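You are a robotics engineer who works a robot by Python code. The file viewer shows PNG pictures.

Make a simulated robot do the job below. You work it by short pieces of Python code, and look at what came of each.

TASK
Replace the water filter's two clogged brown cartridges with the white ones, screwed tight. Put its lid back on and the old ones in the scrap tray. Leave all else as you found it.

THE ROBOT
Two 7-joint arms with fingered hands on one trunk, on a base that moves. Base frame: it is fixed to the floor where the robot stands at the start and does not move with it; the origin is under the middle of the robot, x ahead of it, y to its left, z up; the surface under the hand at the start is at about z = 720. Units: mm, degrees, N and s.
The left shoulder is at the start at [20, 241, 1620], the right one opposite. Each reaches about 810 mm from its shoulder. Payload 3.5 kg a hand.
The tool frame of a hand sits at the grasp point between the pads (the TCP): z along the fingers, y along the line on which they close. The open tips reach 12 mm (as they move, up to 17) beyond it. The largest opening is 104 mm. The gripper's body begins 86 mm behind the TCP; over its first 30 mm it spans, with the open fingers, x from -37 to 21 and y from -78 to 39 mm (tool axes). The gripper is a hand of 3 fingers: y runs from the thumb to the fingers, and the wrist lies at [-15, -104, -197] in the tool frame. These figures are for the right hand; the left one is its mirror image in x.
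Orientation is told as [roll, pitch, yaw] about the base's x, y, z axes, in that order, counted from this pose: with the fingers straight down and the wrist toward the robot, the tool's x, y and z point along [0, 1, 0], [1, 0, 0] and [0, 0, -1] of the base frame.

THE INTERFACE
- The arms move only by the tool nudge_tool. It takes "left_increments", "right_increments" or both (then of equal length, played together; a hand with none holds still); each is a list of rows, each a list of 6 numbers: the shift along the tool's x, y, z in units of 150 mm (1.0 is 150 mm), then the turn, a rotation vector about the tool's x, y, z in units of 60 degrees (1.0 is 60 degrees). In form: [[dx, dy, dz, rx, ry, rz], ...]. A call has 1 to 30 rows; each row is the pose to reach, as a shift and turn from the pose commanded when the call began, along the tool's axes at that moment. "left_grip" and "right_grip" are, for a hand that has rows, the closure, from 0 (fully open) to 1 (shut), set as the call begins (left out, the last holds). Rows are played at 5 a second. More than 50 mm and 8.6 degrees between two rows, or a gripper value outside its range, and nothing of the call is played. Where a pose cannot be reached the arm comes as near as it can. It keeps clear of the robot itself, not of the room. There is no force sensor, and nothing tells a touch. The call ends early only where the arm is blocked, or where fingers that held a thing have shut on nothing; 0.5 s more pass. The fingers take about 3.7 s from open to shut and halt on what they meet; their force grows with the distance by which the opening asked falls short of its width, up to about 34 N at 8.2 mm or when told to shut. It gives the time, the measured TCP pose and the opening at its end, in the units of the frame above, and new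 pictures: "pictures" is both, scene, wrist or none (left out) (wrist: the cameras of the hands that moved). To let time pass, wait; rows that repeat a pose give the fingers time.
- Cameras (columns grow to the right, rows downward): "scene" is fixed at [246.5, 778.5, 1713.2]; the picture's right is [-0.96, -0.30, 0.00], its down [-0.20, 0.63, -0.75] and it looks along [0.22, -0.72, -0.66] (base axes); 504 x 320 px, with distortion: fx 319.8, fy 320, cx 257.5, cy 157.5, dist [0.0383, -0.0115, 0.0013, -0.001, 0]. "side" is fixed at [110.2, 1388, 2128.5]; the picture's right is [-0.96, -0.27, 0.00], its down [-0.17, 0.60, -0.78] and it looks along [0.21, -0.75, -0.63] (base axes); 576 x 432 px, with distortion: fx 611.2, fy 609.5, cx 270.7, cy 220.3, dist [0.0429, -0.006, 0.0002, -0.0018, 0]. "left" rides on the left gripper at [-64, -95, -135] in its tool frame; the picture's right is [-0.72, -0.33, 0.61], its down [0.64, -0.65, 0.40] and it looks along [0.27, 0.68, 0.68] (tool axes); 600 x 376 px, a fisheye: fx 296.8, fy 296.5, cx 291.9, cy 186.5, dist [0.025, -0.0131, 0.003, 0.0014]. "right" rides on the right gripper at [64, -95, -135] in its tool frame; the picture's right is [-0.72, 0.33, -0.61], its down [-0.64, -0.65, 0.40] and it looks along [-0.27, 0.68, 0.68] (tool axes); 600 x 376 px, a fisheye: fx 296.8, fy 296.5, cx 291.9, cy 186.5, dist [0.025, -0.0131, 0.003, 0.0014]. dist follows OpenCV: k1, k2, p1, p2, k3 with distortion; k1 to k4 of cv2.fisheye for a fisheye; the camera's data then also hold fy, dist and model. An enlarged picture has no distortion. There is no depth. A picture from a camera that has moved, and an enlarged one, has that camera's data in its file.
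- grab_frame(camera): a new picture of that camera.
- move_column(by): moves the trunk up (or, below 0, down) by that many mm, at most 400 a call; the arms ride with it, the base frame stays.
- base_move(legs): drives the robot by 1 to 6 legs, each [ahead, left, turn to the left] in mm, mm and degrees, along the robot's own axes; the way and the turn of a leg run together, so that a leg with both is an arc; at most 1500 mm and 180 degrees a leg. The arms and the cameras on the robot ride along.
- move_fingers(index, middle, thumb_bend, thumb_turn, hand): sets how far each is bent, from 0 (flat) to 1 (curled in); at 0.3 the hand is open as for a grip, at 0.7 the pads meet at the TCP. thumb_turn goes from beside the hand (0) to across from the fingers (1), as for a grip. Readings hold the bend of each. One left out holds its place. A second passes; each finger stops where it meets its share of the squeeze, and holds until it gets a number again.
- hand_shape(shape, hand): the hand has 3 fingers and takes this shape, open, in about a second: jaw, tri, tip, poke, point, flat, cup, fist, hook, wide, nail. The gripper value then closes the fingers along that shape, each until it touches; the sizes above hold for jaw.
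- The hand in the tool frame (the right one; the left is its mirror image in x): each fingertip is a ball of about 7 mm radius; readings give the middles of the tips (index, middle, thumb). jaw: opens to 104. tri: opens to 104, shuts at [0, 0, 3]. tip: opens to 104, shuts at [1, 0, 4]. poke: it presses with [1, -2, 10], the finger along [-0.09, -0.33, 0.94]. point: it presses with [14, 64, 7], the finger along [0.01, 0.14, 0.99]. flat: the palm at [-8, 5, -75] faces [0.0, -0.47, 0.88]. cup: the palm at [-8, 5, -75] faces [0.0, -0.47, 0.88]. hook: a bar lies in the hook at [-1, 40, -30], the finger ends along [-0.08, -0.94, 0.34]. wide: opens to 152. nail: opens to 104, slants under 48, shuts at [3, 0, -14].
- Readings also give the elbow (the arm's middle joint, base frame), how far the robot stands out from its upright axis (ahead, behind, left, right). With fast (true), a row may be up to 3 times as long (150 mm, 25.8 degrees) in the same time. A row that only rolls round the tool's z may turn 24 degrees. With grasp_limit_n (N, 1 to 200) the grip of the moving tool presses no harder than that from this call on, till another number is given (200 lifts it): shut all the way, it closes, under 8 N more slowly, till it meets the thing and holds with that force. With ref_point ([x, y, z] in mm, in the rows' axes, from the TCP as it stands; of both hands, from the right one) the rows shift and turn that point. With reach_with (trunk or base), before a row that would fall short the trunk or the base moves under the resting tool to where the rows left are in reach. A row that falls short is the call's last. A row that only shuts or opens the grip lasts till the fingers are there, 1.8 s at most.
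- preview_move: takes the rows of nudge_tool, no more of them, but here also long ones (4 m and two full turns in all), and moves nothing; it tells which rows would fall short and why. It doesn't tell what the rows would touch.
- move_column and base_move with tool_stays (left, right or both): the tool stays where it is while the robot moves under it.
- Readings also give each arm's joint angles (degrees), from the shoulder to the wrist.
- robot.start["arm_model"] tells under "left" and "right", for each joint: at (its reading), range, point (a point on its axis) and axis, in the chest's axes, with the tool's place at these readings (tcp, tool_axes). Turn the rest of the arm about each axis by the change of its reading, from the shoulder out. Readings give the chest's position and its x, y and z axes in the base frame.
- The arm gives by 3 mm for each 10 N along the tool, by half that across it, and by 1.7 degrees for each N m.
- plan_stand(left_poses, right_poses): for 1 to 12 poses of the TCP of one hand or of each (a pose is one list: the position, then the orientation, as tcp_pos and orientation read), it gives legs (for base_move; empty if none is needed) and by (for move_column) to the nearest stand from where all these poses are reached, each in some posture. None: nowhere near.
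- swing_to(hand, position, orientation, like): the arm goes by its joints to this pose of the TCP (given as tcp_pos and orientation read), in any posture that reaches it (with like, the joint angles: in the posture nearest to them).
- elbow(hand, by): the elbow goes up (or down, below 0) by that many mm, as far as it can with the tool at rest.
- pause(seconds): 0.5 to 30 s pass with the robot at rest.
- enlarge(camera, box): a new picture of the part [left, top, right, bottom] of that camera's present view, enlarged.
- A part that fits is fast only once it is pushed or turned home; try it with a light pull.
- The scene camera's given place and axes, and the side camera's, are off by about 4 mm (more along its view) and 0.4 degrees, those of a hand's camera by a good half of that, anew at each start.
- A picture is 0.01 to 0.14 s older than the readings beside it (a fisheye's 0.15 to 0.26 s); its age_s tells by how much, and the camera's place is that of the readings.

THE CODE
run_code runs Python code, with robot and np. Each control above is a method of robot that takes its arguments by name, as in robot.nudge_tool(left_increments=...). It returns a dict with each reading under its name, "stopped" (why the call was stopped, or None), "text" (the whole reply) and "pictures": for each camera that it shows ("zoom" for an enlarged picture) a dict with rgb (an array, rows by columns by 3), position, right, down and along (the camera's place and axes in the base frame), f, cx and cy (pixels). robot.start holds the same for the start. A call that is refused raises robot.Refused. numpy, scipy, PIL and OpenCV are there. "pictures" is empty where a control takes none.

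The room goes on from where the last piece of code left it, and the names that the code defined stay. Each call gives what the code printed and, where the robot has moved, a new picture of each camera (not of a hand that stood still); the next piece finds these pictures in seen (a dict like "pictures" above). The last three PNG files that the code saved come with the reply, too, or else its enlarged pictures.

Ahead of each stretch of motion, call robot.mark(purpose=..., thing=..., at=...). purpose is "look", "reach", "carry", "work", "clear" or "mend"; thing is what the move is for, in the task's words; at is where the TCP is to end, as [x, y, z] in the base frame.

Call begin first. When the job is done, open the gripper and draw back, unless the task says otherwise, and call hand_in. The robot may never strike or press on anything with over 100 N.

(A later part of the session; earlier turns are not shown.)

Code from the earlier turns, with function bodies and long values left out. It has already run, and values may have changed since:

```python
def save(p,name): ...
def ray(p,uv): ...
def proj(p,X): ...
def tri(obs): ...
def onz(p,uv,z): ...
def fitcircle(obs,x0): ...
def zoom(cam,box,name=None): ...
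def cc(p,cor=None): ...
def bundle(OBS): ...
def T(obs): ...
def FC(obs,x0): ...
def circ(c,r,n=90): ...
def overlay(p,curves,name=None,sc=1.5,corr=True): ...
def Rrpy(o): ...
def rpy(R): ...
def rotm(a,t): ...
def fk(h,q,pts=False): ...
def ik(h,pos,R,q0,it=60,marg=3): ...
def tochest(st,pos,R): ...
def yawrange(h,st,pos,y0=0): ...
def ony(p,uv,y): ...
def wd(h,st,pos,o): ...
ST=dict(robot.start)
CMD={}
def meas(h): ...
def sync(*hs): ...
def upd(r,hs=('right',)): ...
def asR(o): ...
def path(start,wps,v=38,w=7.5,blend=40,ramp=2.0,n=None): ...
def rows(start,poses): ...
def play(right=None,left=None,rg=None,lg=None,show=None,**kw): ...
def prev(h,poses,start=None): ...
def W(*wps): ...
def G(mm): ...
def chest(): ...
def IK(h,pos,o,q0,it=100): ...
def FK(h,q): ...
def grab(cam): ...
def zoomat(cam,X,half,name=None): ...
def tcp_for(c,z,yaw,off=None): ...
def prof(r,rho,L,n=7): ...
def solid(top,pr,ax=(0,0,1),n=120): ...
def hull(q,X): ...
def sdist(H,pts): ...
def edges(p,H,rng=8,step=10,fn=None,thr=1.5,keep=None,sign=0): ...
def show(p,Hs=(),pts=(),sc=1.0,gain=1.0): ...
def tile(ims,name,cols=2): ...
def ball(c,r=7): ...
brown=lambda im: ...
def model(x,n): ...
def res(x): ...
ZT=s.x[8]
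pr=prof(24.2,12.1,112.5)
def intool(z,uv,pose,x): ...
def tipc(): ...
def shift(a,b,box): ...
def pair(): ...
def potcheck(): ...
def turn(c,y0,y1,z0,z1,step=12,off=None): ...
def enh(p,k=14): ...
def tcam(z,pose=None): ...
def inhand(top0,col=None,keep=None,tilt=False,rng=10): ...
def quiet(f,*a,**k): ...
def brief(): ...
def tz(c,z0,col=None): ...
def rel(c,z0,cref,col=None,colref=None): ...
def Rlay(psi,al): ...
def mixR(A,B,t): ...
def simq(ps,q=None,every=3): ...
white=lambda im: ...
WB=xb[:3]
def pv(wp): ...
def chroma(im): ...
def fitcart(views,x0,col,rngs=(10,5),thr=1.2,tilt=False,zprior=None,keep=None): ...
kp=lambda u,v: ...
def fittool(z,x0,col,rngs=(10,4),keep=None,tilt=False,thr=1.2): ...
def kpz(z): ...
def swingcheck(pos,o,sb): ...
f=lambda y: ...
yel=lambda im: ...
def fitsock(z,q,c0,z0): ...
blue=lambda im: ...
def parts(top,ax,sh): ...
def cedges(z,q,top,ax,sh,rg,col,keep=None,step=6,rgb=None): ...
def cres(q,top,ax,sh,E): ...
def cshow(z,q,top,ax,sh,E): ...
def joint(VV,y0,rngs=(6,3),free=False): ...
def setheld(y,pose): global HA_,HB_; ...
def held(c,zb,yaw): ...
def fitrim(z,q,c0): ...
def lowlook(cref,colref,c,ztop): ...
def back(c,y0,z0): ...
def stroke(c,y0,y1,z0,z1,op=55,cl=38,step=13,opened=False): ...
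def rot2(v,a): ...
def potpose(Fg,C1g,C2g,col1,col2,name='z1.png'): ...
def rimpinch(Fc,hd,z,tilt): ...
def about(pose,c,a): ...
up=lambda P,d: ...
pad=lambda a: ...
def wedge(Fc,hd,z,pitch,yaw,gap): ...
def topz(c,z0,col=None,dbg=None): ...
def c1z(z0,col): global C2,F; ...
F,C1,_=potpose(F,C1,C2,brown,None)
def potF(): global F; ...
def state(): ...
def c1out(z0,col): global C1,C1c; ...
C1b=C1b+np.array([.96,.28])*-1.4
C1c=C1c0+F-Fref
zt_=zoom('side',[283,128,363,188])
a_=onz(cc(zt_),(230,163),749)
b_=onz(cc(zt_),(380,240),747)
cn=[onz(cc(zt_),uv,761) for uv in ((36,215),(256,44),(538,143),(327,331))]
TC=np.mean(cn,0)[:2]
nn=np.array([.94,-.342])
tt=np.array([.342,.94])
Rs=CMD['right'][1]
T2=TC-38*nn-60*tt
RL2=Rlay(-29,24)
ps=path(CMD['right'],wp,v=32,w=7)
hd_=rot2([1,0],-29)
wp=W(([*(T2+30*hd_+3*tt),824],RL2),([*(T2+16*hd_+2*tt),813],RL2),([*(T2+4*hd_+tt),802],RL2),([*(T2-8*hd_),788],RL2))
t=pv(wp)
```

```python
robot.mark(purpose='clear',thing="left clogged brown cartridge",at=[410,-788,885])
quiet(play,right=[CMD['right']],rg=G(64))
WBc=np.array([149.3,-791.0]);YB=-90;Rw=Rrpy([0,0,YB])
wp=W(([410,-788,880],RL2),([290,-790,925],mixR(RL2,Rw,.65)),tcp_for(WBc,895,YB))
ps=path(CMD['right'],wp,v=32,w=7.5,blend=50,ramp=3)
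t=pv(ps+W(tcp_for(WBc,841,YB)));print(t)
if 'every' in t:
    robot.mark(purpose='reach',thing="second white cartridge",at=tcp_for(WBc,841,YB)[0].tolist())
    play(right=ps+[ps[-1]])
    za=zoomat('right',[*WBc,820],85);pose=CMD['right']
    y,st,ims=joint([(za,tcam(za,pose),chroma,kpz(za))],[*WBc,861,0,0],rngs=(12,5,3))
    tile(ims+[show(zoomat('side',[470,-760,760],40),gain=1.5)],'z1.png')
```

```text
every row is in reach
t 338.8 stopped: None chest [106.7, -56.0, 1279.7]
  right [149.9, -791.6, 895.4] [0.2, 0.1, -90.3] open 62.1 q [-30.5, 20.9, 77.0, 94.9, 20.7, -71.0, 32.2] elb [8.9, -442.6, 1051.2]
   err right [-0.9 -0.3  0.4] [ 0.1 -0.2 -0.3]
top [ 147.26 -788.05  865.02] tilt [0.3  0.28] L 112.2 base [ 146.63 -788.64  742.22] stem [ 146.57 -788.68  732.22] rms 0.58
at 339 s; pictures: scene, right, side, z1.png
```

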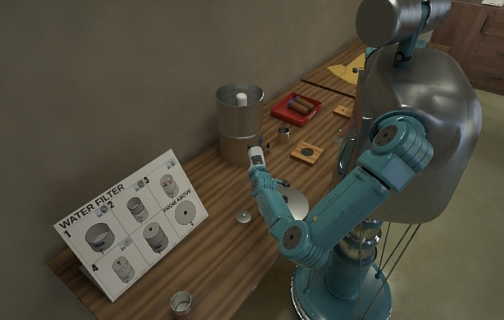

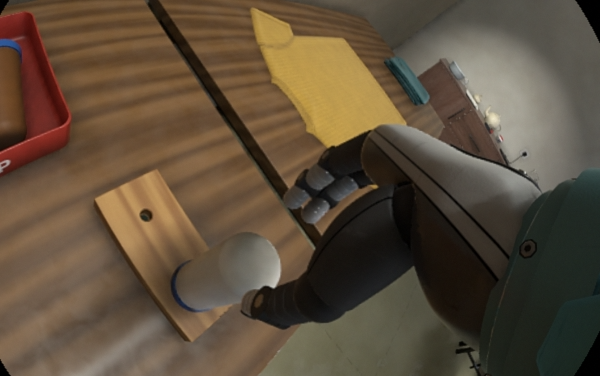

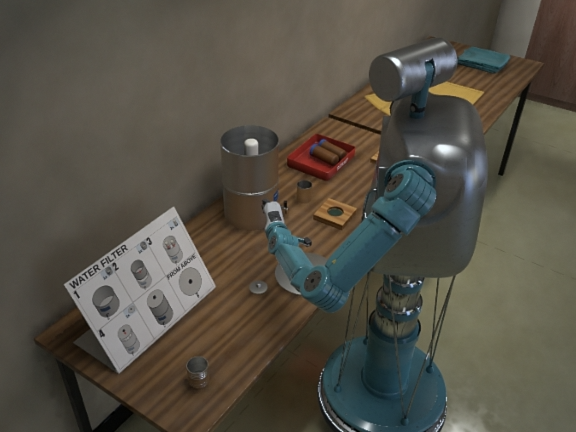

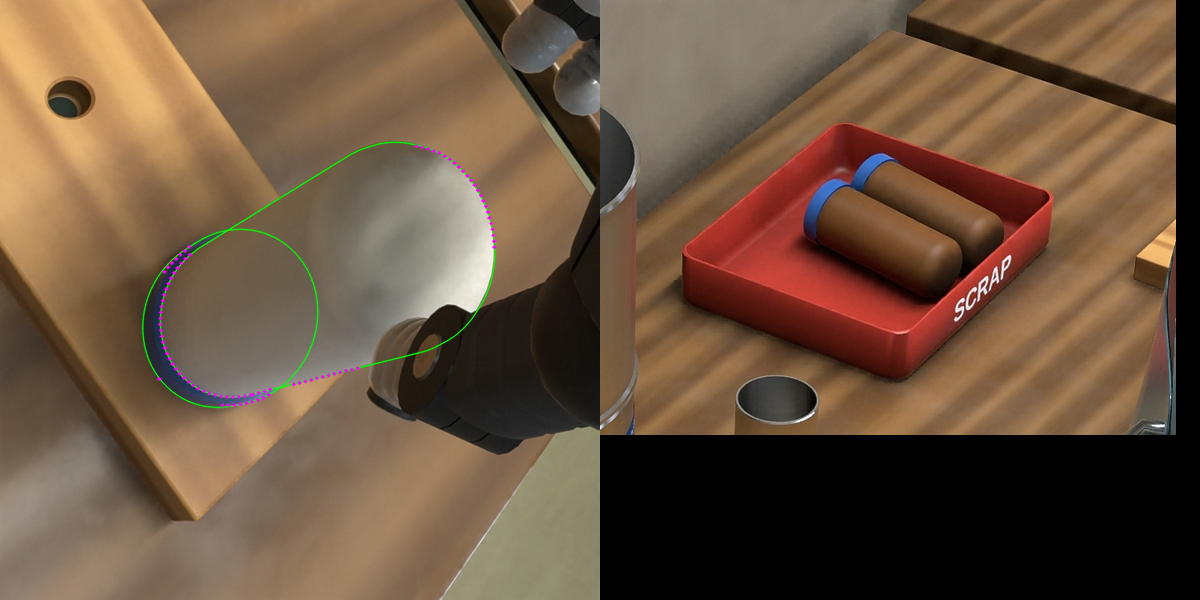

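```python
WBc=np.array([147.8,-789.8])
play(right=path(CMD['right'],[tcp_for(WBc,875,YB),tcp_for(WBc,841.5,YB)],v=14,blend=8,ramp=3),rg=G(57))
zb=zoom('right',[175,175,345,345]);x,im=fittool(zb,[-1.5,-.3,-22],chroma);print(x)
zc_g=zoomat('scene',[*WBc,830],14)
tile([im,show(zc_g,gain=1.5)],'z1.png')
```

```text
t 340.6 stopped: None chest [105.8, -56.5, 1280.0]
  right [150.0, -790.8, 841.8] [0.2, 0.1, -90.3] open 56.3 q [-27.4, 19.0, 73.5, 87.4, 17.5, -62.2, 31.6] elb [16.8, -435.0, 1039.5]
   err right [ 0.7 -0.7  0.3] [ 0.1 -0.2 -0.3]
[ -0.92  -1.51 -22.74   0.    -0.  ]
at 341 s; pictures: scene, right, side, z1.png
```

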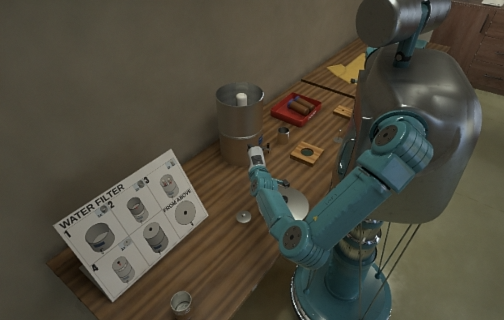

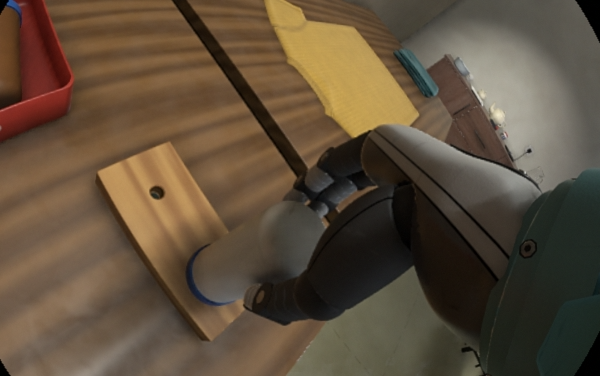

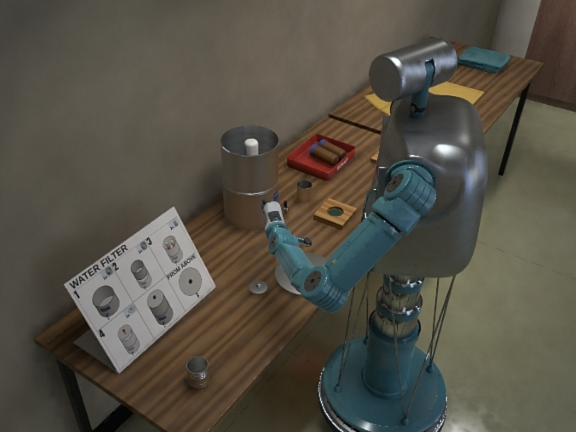

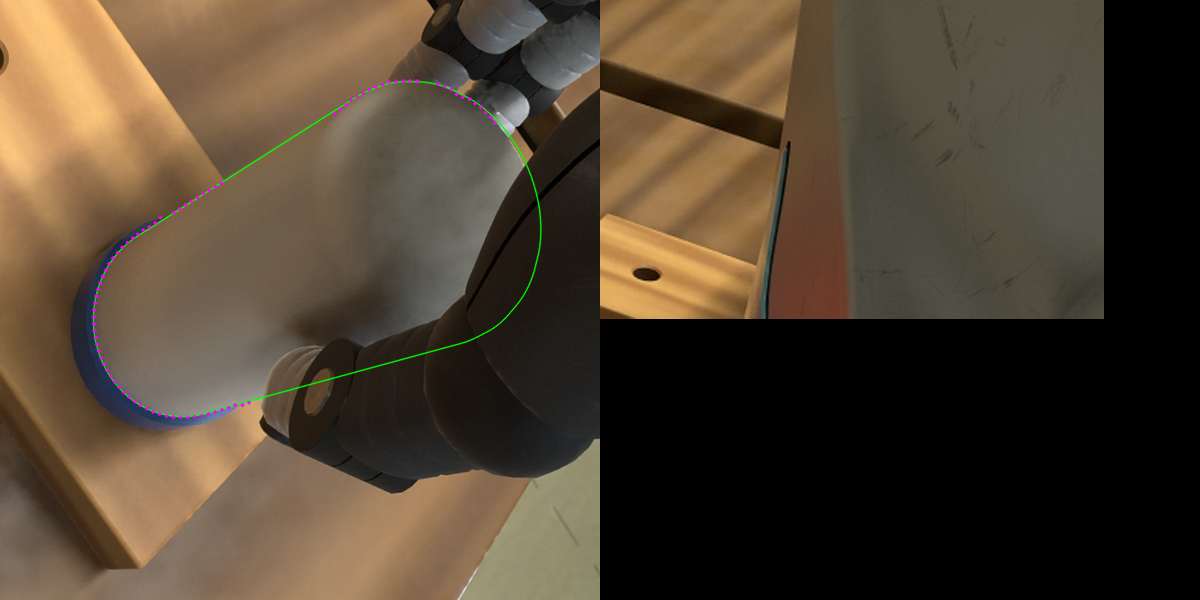

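```python
WBc=np.array([148.9,-789.3])
quiet(play,right=[tcp_for(WBc,841.5,YB)],rg=G(38));brief()
if ST['right_opening']>44: quiet(play,right=[CMD['right']]);brief()
robot.mark(purpose='carry',thing="second white cartridge",at=tcp_for(C1c,1000,40)[0].tolist())
ps=[tcp_for(WBc,z,YB) for z in (845,852,862)]+path(tcp_for(WBc,862,YB),W(tcp_for(WBc,900,YB),([400,-720,1020],[0,0,-70])),v=32,blend=25,ramp=1.5)
t=pv(ps);print(t)
if 'every' in t and 35<ST['right_opening']<44:
    play(right=ps);brief()
    zb2=zoom('right',[175,175,345,345]);pose=CMD['right'];y,st,ims=joint([(zb2,tcam(zb2,pose),chroma,kpz(zb2))],[*(pose[0]+pose[1]@[-2,-1,-24]),0,0],rngs=(8,4,3));tile(ims,'z1.png',1)
    qb,ok,m=swingcheck([600,-510,1180],[0,0,-15],[85,75,-62,107,66,-85,45])
```

```text
t 341.3 err [-0.9 -1.  -1.1] [ 0.1 -0.2 -0.3] open 45.6 tips [[5.5, 28.0, 4.6], [-11.6, 27.9, 3.7], [0.2, -31.6, 3.2]]
t 342.1 err [-0.8 -1.1 -0.9] [ 0.1 -0.2 -0.3] open 37.3 tips [[5.5, 28.0, 4.6], [-11.0, 26.5, 3.3], [0.2, -28.7, 3.1]]
every row is in reach
t 345.6 stopped: None chest [105.8, -56.7, 1279.9]
  right [400.5, -719.3, 1019.2] [-0.2, -0.1, -69.8] open 40.1 q [-13.6, 45.3, 52.5, 106.3, 22.0, -95.8, 42.1] elb [124.8, -530.2, 1087.7]
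   err right [ 0.5  0.7 -0.8] [-0.16  0.15  0.2 ]
t 345.6 err [ 0.5  0.7 -0.8] [-0.16  0.15  0.2 ] open 40.1 tips [[5.5, 28.0, 4.6], [-11.0, 26.5, 3.3], [-0.1, -29.9, 3.1]]
top [ 398.52 -719.26 1043.96] tilt [-0.18 -0.31] L 112.2 base [ 398.92 -718.59  921.17] stem [ 398.95 -718.54  911.17] rms 0.44
[ 400. -719. 1019.] [ 400. -719.  907.] [-0. -0.]
[ 535. -622. 1057.] [ 545. -616.  946.] [6. 1.]
[ 605. -541. 1110.] [ 618. -534.  999.] [6. 4.]
[ 628. -495. 1151.] [ 640. -493. 1040.] [3. 5.]
[ 623. -489. 1174.] [ 630. -492. 1062.] [-0.  4.]
[ 600. -510. 1180.] [ 600. -510. 1068.] [-0.  0.]
True [ 85.  81. -61. 101.  69. -81.  37.] clearance 29.3223389282642
at 346 s; pictures: scene, right, side, z1.png
```

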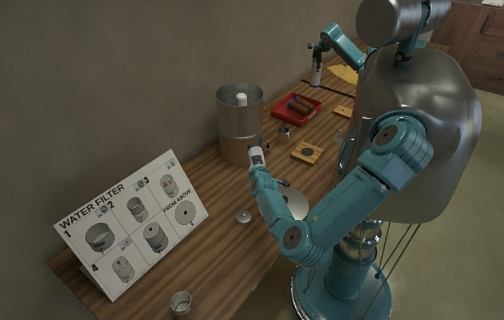

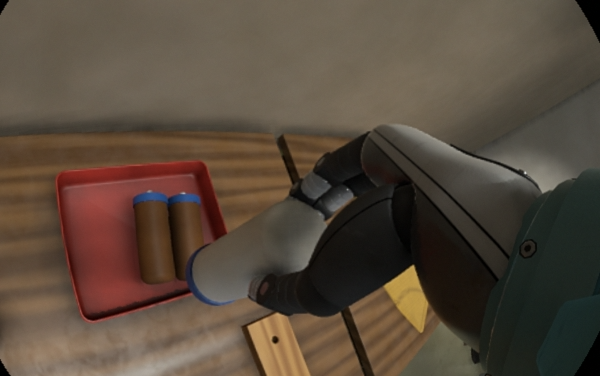

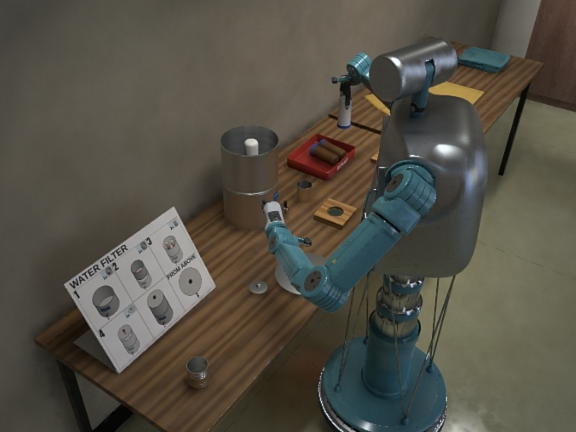

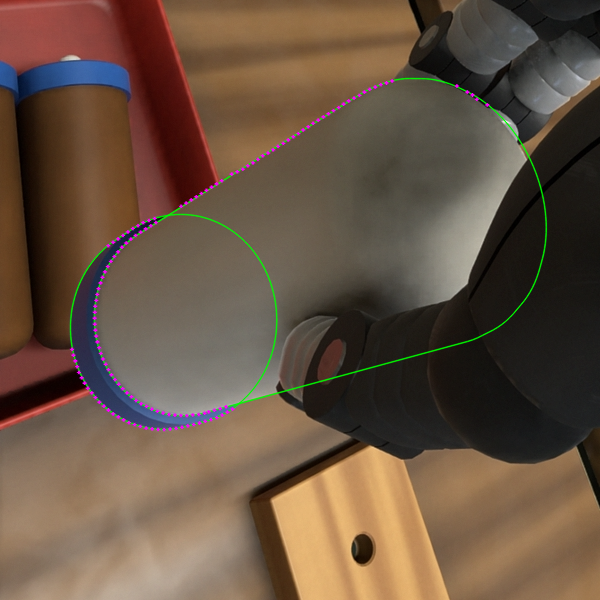

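```python
r=upd(robot.swing_to(hand='right',position=[595,-515,1180],orientation=[0,0,-15],like=[float(a) for a in qb]))
CMD['right']=(np.array([595,-515,1180.]),Rrpy([0,0,-15]));brief()
t=pv(W(tcp_for(C1c,1180,25),tcp_for(C1c,1000,40),tcp_for(C1c,1000,-30),tcp_for(C1c,1000,-102),tcp_for(C1c,1000,40)));print(t)
if not r['stopped'] and 'every' in t:
    ps=path(CMD['right'],W(tcp_for(C1c,1180,28),tcp_for(C1c,1105,40)),v=24,blend=20,ramp=3)
    play(right=ps+[ps[-1]])
    pose=CMD['right'];POSE_s3=pose
    zh=zoom('right',[175,175,345,345]);zs_h2=zoomat('side',[*C1,1080],26);zc_h2=zoomat('scene',[*C1,1080],20)
    y,st,ims=joint([(zh,tcam(zh,pose),white,kpz(zh))],[*C1c,1128,0,0],rngs=(12,6,3))
    zso=zoomat('right',[*C1,885],20);xs,im=fitsock(zso,tcam(zso,pose),C1,885);print('socket',xs)
    zr_s3=zoom('right',[110,160,330,376]);print('rim',fitrim(zr_s3,tcam(zr_s3,pose),F));potF();print(F)
    tile(ims+[im,show(zs_h2,[hull(cc(zs_h2),solid(y[:3],pr,[y[3],y[4],1]))],gain=1.5),show(zr_s3,gain=1.4)],'z1.png')
```

```text
t 349.1 stopped: None chest [106.2, -56.6, 1279.6]
  right [595.3, -514.7, 1179.4] [0.0, -0.1, -15.0] open 40.1 q [81.0, 81.7, -56.2, 101.1, 69.6, -80.9, 36.6] elb [240.0, -584.5, 1281.5]
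t 349.1 err [ 0.3  0.3 -0.6] [-0.03 -0.1   0.  ] open 40.1 tips [[6.7, 28.4, 4.3], [-10.2, 27.2, 3.4], [-0.1, -29.9, 3.1]]
every row is in reach
t 353.0 stopped: None chest [106.0, -56.5, 1280.3]
  right [653.0, -285.5, 1105.1] [0.2, 0.1, 39.9] open 40.3 q [76.1, 54.8, -59.6, 92.7, 80.9, -68.6, -1.3] elb [355.7, -511.1, 1230.3]
   err right [-0.1  -0.92  0.1 ] [ 0.09  0.21 -0.1 ]
top [ 652.05 -285.73 1128.48] tilt [-1.07  1.04] L 112.2 base [ 654.34 -287.95 1005.72] stem [ 654.53 -288.13  995.72] rms 0.55
socket [ 655.67 -286.46   13.9 ]
rim (array([ 664.29, -328.79]), 52, np.float64(0.23))
[ 662.91 -331.09]
at 353 s; pictures: scene, right, side, z1.png
```

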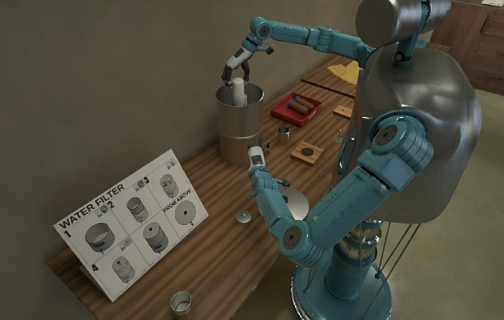

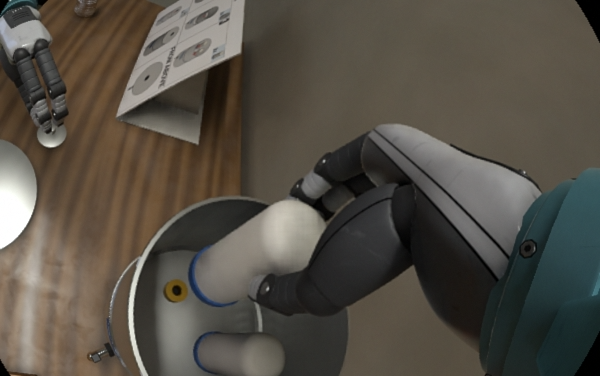

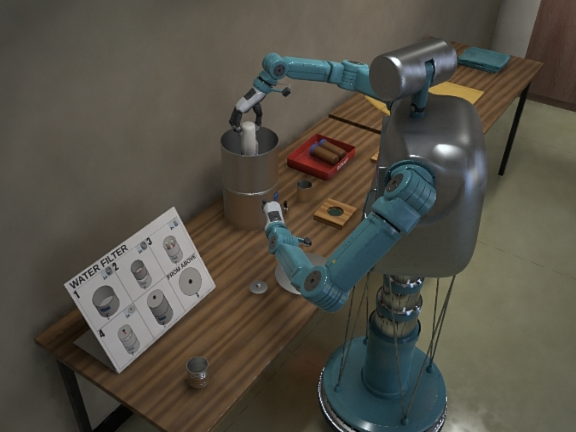

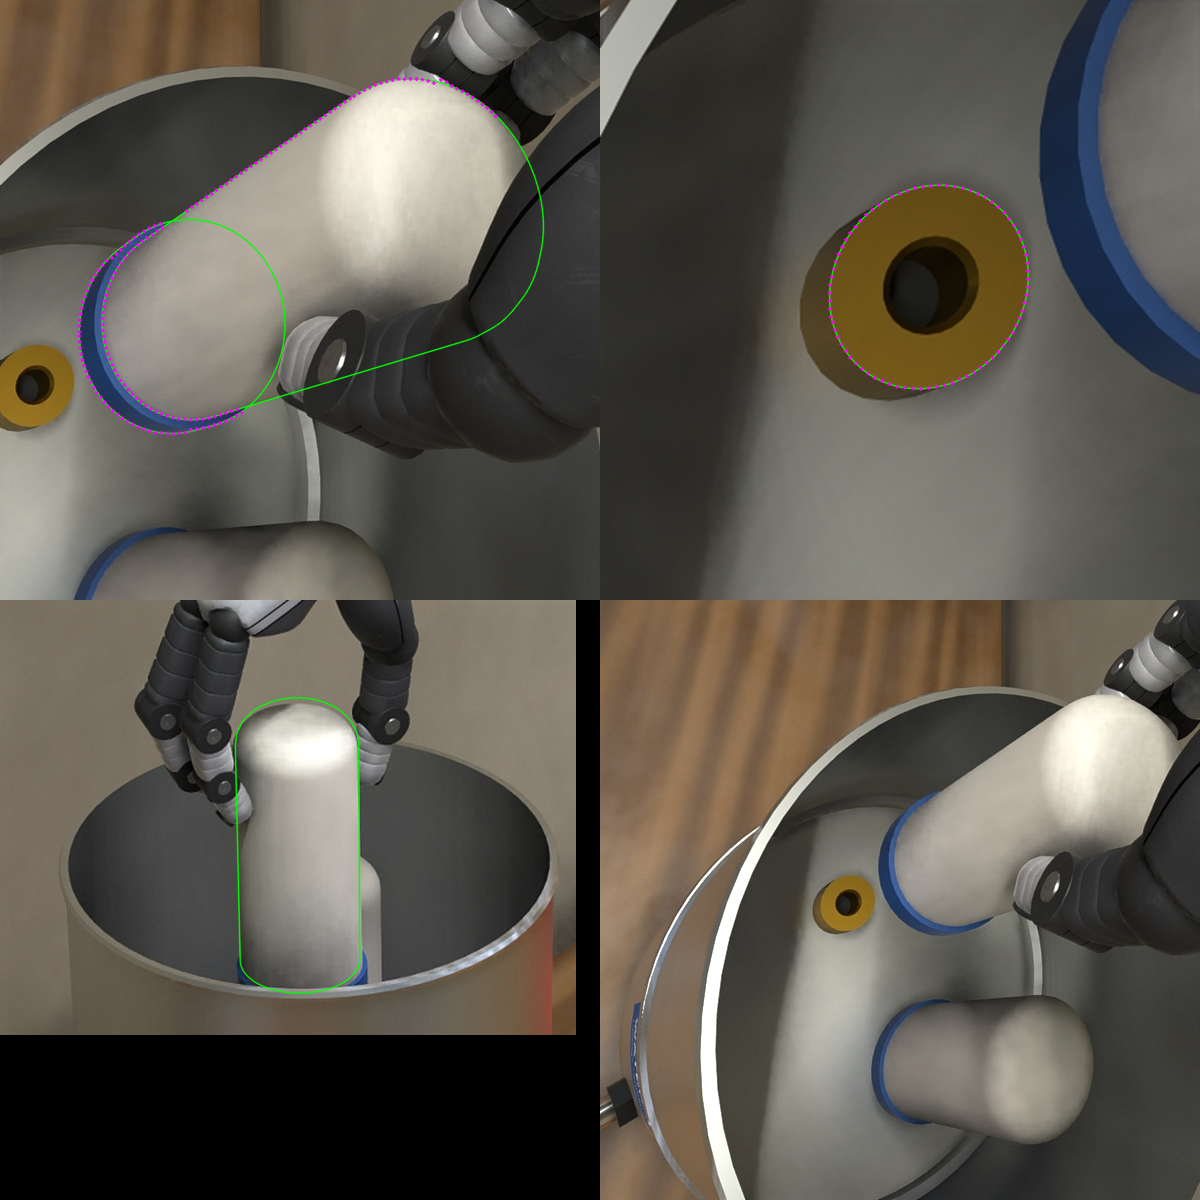

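```python
yC2,sC2,_=joint([(zr_s3,tcam(zr_s3,pose),None,None)],[672.9,-372,ZT,0,0],rngs=(5,3,3));DS=xs[:2]-sC2[:2];print('socket-C2',DS,np.linalg.norm(DS))
y_=y.copy();y_[:3]+=[1.2,.1,-1.5];y_[3]=np.radians(-.8);setheld(y_,pose)
SOCK=np.array([655.5,-286.2])
ps=path(CMD['right'],[held(SOCK,960,40),held(SOCK,903,40)],v=18,ramp=3)
play(right=ps+[ps[-1]])
def lowlook2(ztop):
    pose=CMD['right'];zh=zoom('right',[175,175,345,345]);zz=zoom('right',[160,110,460,376]);z2=zoom('right',[220,300,400,376])
    y,st,im1=joint([(zh,tcam(zh,pose),white,kpz(zh))],[*SOCK,ztop,0,0],rngs=(8,4,3))
    y2,s2,im2=joint([(zz,tcam(zz,pose),None,None)],[672.9,-372,ZT,0,0],rngs=(6,4,3))
    rm=fitrim(zz,tcam(zz,pose),F+[1,1.5]);print('rim',rm,'socket by rim',rm[0]+[-8.6,43.1],'by C2',s2[:2]+DS);tile(im1+im2,'z1.png');return y,st
y,st=lowlook2(1027);print(topz(C1,1026,white,dbg='z2.png'),C1)
```

```text
top [ 671.59 -371.47 1009.69] tilt [-0.4   0.44] L 112.2 base [ 672.44 -372.4   886.89] stem [ 672.51 -372.48  876.89] rms 0.69
socket-C2 [-16.84  86.02] 87.65391070022989
base in tool [ -3.7   -0.68 100.79] axis [  1.31   0.05 -57.29]
t 355.2 stopped: None chest [106.0, -56.5, 1280.3]
  right [656.4, -284.6, 1003.8] [1.4, 0.1, 39.8] open 40.4 q [64.7, 53.5, -61.4, 88.9, 77.3, -56.8, -5.2] elb [348.4, -504.2, 1192.1]
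   err right [ 1.35  0.15 -0.05] [-0.03  0.18 -0.2 ]
top [ 654.89 -286.74 1027.09] tilt [ 0.3  -0.87] L 112.2 base [ 654.26 -284.86  904.31] stem [ 654.2  -284.71  894.31] rms 0.7
top [ 670.16 -371.99 1007.39] tilt [-0.56  0.32] L 112.2 base [ 671.35 -372.68  884.6 ] stem [ 671.44 -372.74  874.6 ] rms 0.48
rim (array([ 662.5 , -329.75]), 47, np.float64(0.25)) socket by rim [ 653.9  -286.65] by C2 [ 654.6  -286.72]
[[1024.95, 1.47], [1024.92, 1.37]] [ 654.14 -286.92]
at 355 s; pictures: scene, right, side, z1.png, z2.png
```

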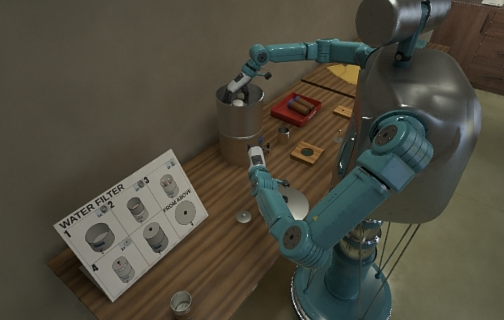

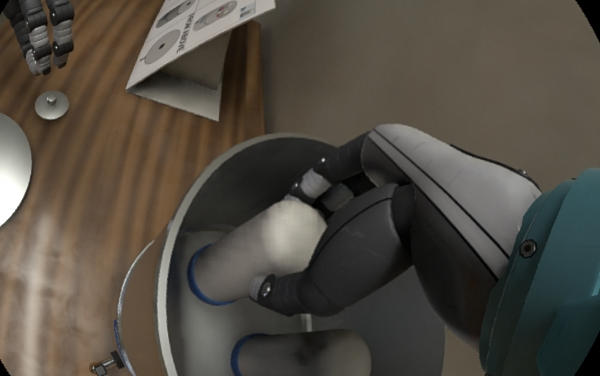

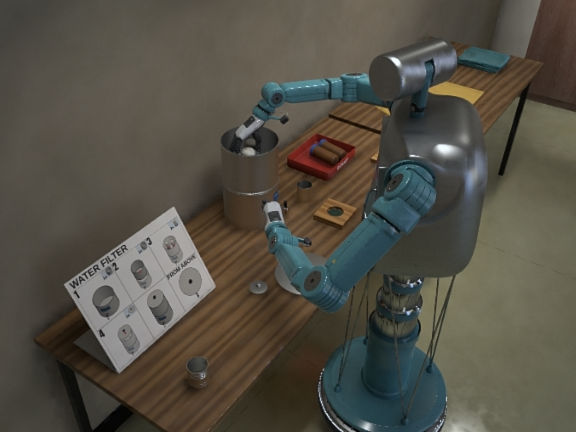

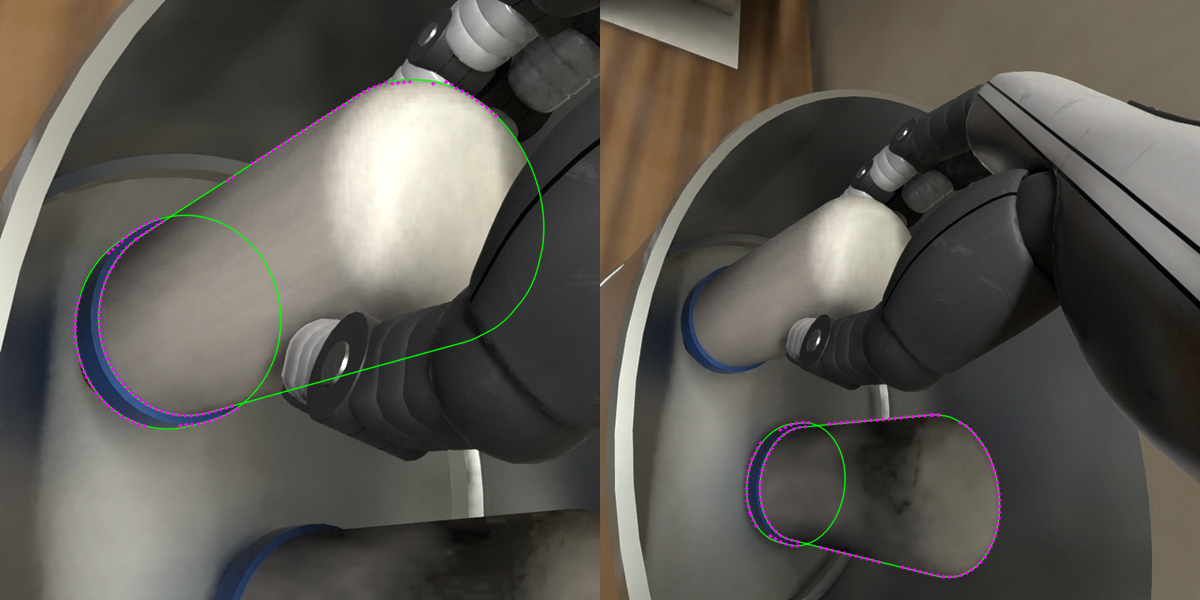

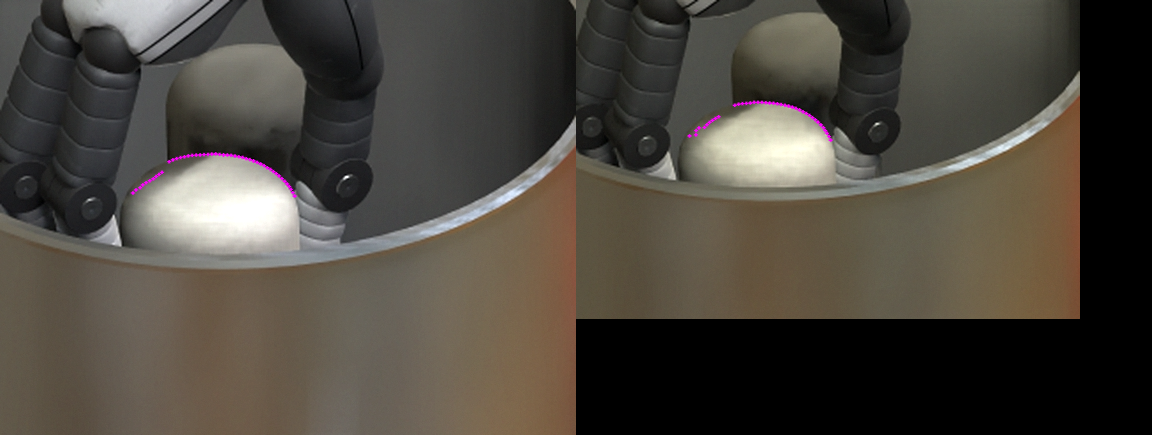

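```python
def reheld(y):
    y_=y.copy();y_[:3]+=[1.3,.15,-1.6];y_[3]+=np.radians(.25);setheld(y_,CMD['right'])
reheld(y);SOCK=np.array([654.4,-286.7])
quiet(play,right=[held(SOCK,z,40) for z in (901,899,898,898)]);brief()
y,st=lowlook2(1022);print(topz(C1,1020,white,dbg='z2.png'))
```

```text
base in tool [ -2.26  -0.09 101.11] axis [  0.29  -0.09 -57.3 ]
t 356.2 err [-0.26  0.4   0.18] [-0.09 -0.19 -0.2 ] open 40.7 tips [[7.8, 26.8, 4.6], [-9.8, 27.2, 3.4], [0.2, -29.9, 3.0]]
top [ 653.25 -286.64 1022.15] tilt [ 0.06 -0.24] L 112.2 base [ 653.13 -286.13  899.35] stem [ 653.11 -286.09  889.35] rms 0.71
top [ 670.98 -371.91 1008.71] tilt [-0.33  0.33] L 112.2 base [ 671.68 -372.62  885.92] stem [ 671.74 -372.68  875.92] rms 0.49
rim (array([ 663.97, -329.19]), 46, np.float64(0.24)) socket by rim [ 655.37 -286.09] by C2 [ 654.9  -286.66]
[[1020.14, -0.76], [1020.09, -1.03]]
at 356 s; pictures: scene, right, side, z1.png, z2.png
```

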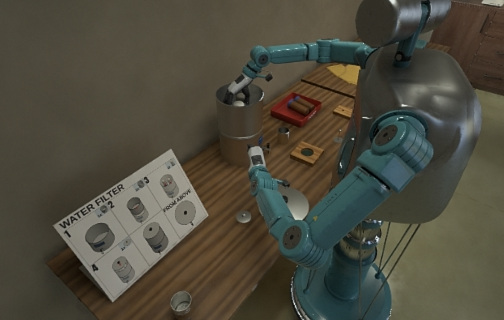

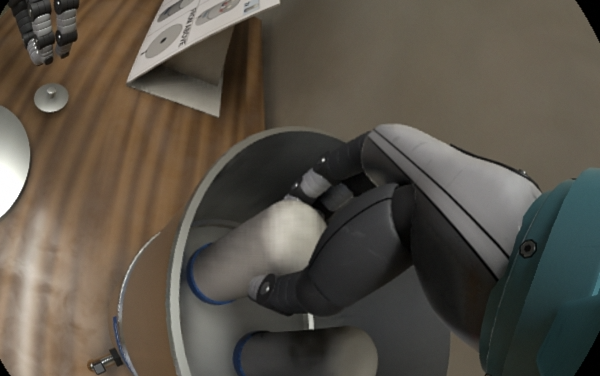

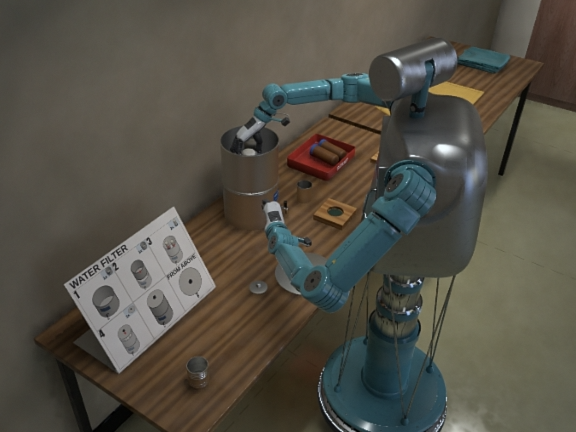

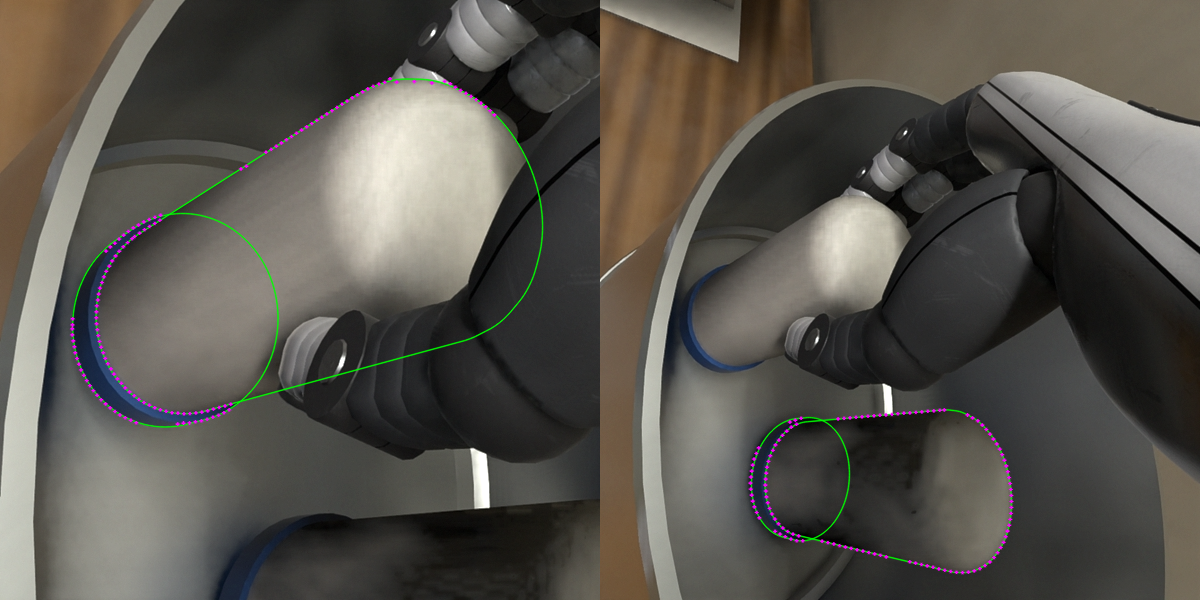

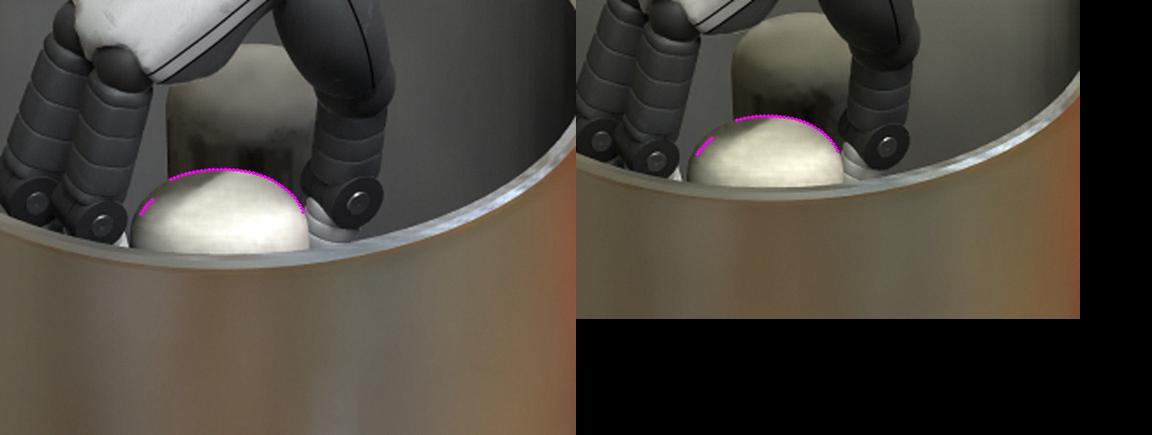

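```python
SOCK=np.array([655.5,-286.9])
quiet(play,right=[held(SOCK,z,40) for z in (897,895.5,894,893)]);brief()
y,st=lowlook2(1018);out,_=c1out(1016.3,white);print(out)
```

```text
t 357.5 err [ 0.54 -0.5   1.28] [-0.02 -0.27 -0.2 ] open 40.4 tips [[6.1, 27.0, 3.9], [-10.9, 26.3, 4.5], [0.2, -29.9, 3.0]]
top [ 654.01 -286.67 1017.38] tilt [-0.33  0.18] L 112.2 base [ 654.72 -287.04  894.58] stem [ 654.78 -287.07  884.58] rms 0.63
top [ 671.01 -372.14 1008.2 ] tilt [-0.25  0.41] L 112.2 base [ 671.56 -373.03  885.41] stem [ 671.6  -373.1   875.41] rms 0.53
rim (array([ 664.04, -329.52]), 46, np.float64(0.02)) socket by rim [ 655.44 -286.42] by C2 [ 654.76 -287.08]
   pot [-1.6  -1.87] top [[1016.2, -0.01], [1016.12, -0.31]]
8.81000000000006
at 358 s; pictures: scene, right, side, z1.png, z2.png
```

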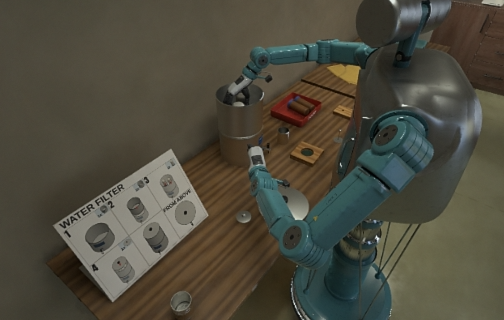

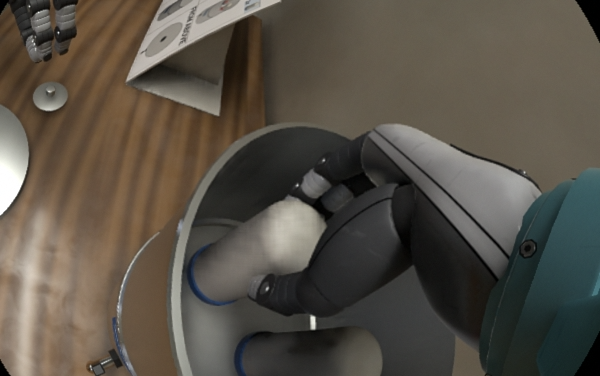

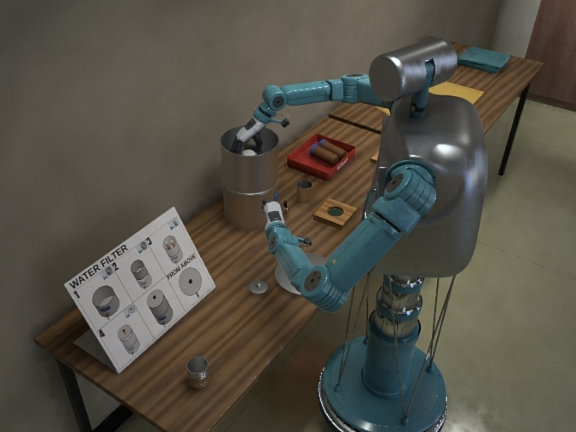

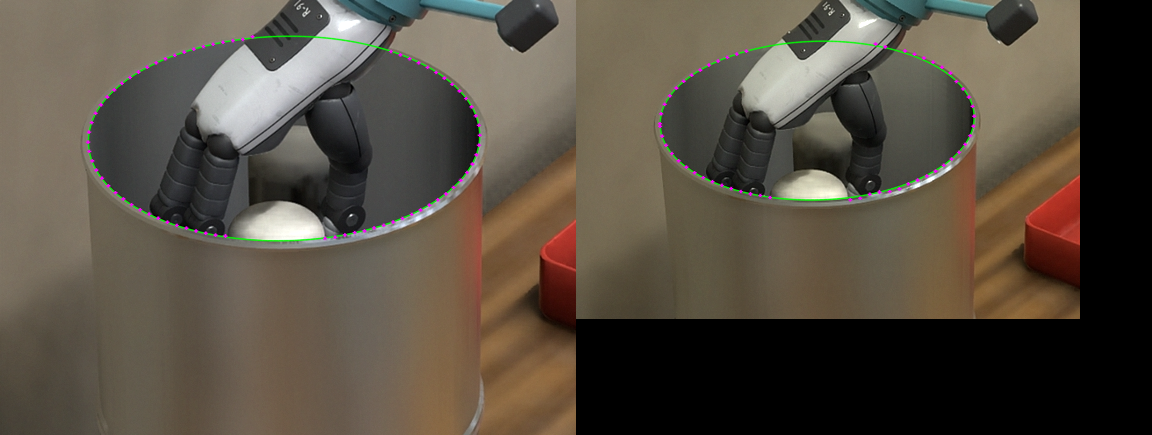

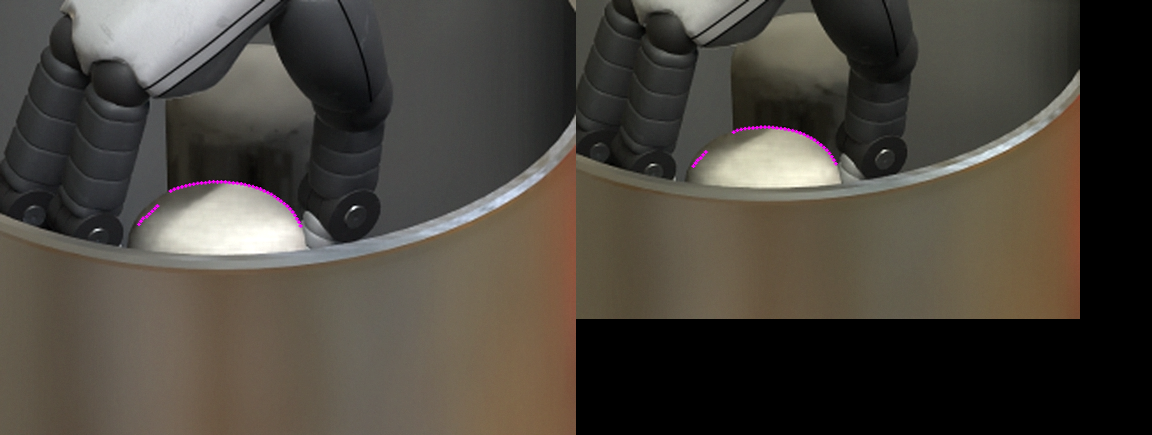

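```python
robot.mark(purpose='work',thing="second white cartridge",at=tcp_for(C1c,989,-60)[0].tolist())
S2=np.array([654.7,-286.2])
quiet(play,right=[held(SOCK+(S2-SOCK)*t,893-1.2*t,40-55*t) for t in (.08,.22,.4,.58,.76,.92,1)]);brief()
o,m=c1out(1015.8,white);d=o-out;out=o;print('out',out,'drop',d)
if abs(d+.46)<.25 and m<1.2:
    quiet(play,right=[held(S2,891.8-.7*t,-15-90*t) for t in (.07,.2,.33,.46,.59,.72,.85,.95,1)]);brief();print(potF())
    TURNED=145
```

```text
t 359.4 err [-1.4  -1.63  1.88] [ 0.28 -0.17  0.1 ] open 40.8 tips [[6.1, 27.0, 3.9], [-10.8, 26.4, 3.2], [-1.1, -30.4, 2.2]]
   pot [-1.6  -1.86] top [[1015.83, 0.26], [1015.78, -0.04]]
out 8.455000000000041 drop -0.3550000000000182
t 361.6 err [-0.63  0.7   0.58] [-0.04  0.2   0.3 ] open 40.8 tips [[6.1, 27.0, 3.9], [-11.1, 25.7, 2.7], [-1.1, -30.4, 2.2]]
[0.8  0.16]
at 362 s; pictures: scene, right, side, z2.png, z1.png
```

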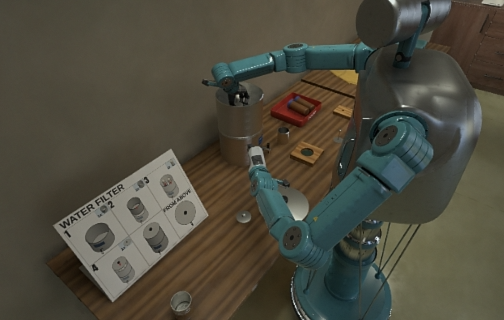

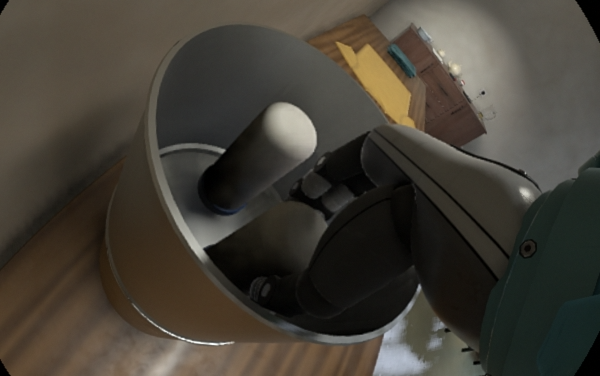

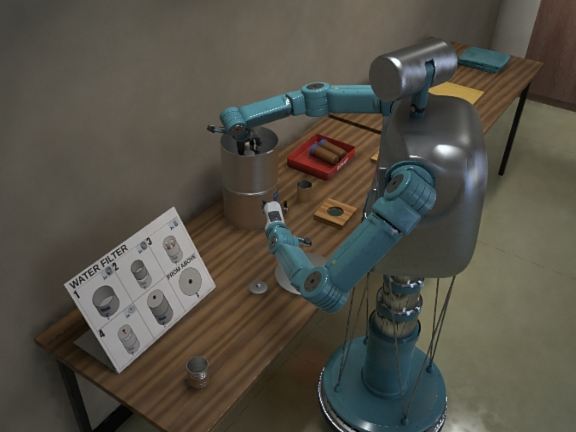

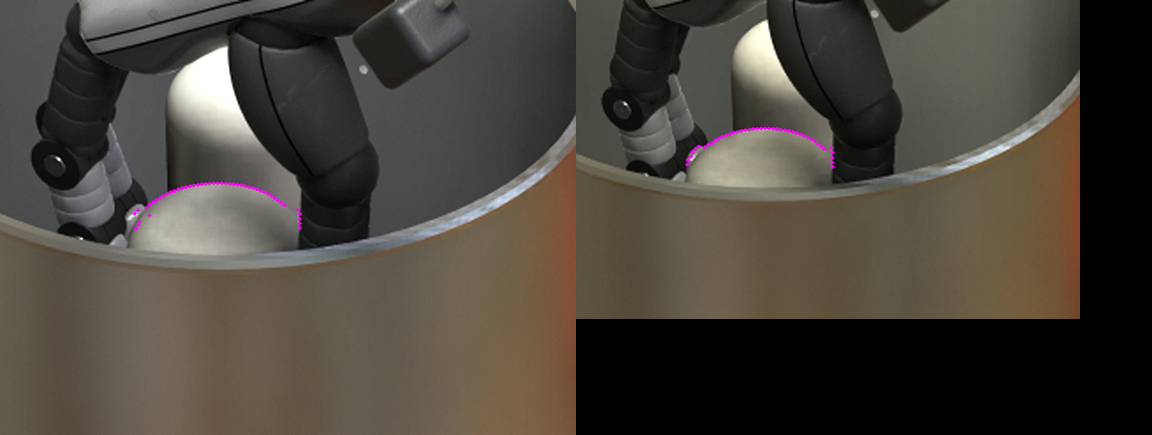

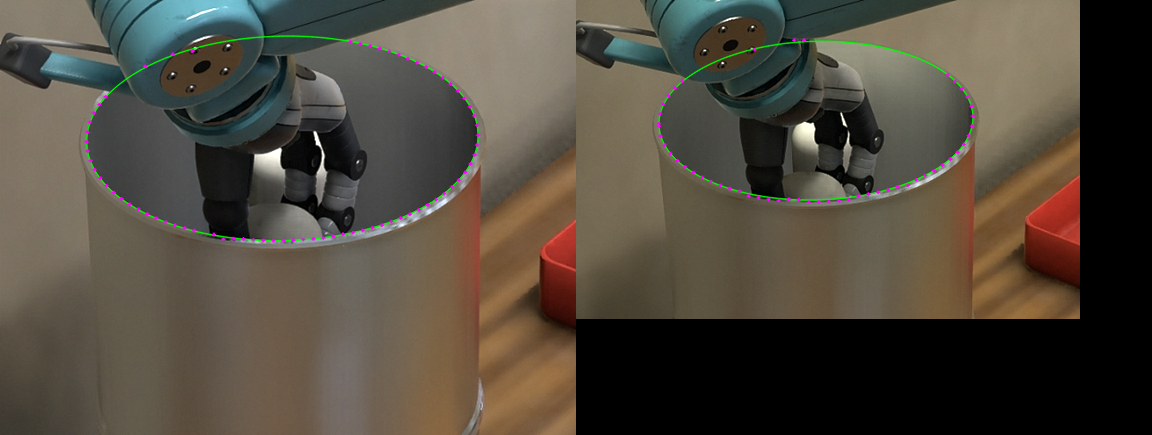

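```python
C1c0=C1b+[-0.2,0.7]
out,_=c1out(1015,white);print(out)
for i in range(6):
    zg=ZT+out-19
    stroke(C1c,40,-105,zg,zg-1.7,cl=40,step=12);TURNED+=145
    o,m=c1out(ZT+out-1.2,white);d=o-out;out=o;print('   out',out,'drop',d,'turned',TURNED)
    if abs(d+1.2)>.35 or m>1.5: break
```

```text
pot [-0.79 -1.72] top [[1015.21, 0.3], [1015.12, -0.01]]
7.814999999999941
t 370.0 err [ 0.07 -0.11  0.87] [-0.03 -0.1  -0.1 ] open 42.1 tips [[6.5, 27.5, 3.1], [-10.7, 26.6, 3.4], [-0.5, -30.1, 1.8]]
   pot [-0.79 -1.7 ] top [[1013.97, 0.23], [1014.01, 0.08]]
   out 6.639999999999986 drop -1.1749999999999545 turned 290
t 378.2 err [-0.74  0.87  0.54] [-0.03 -0.1  -0.2 ] open 41.6 tips [[5.6, 27.5, 4.1], [-11.1, 27.9, 3.4], [-1.4, -32.0, 3.1]]
   pot [-0.77 -1.73] top [[1012.81, 0.32], [1012.71, -0.01]]
   out 5.409999999999968 drop -1.2300000000000182 turned 435
t 386.5 err [-0.26  2.    0.67] [-0.03 -0.1  -0.1 ] open 41.5 tips [[6.0, 27.4, 4.4], [-10.8, 26.6, 3.1], [-0.8, -30.4, 2.9]]
   pot [-0.76 -1.75] top [[1011.58, 0.27], [1011.63, 0.11]]
   out 4.2549999999999955 drop -1.1549999999999727 turned 580
t 394.7 err [-0.77  0.82 -0.27] [ 0.17 -0.15 -0.2 ] open 42.1 tips [[6.1, 27.1, 4.7], [-11.6, 27.3, 3.4], [-0.9, -29.5, 2.3]]
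   pot [-0.75 -1.79] top [[1010.38, 0.27], [1010.35, 0.01]]
   out 3.0149999999999864 drop -1.240000000000009 turned 725
t 402.6 err [-0.28  0.66 -1.73] [ 0.07 -0.12 -0.  ] open 42.6 tips [[6.3, 27.2, 3.9], [-10.8, 27.0, 2.8], [-0.4, -29.9, 3.3]]
   pot [-0.75 -1.8 ] top [[1009.19, 0.23], [1009.21, 0.04]]
   out 1.8500000000000227 drop -1.1649999999999636 turned 870
t 410.7 err [-1.18  1.67 -0.07] [-0.03 -0.1  -0.1 ] open 41.1 tips [[6.1, 27.1, 3.9], [-11.7, 27.7, 3.9], [-0.7, -29.3, 3.3]]
   pot [-0.73 -1.82] top [[1008.01, 0.28], [1007.96, 0.05]]
   out 0.6349999999999909 drop -1.2150000000000318 turned 1015
at 411 s; pictures: scene, right, side, z1.png, z2.png
```

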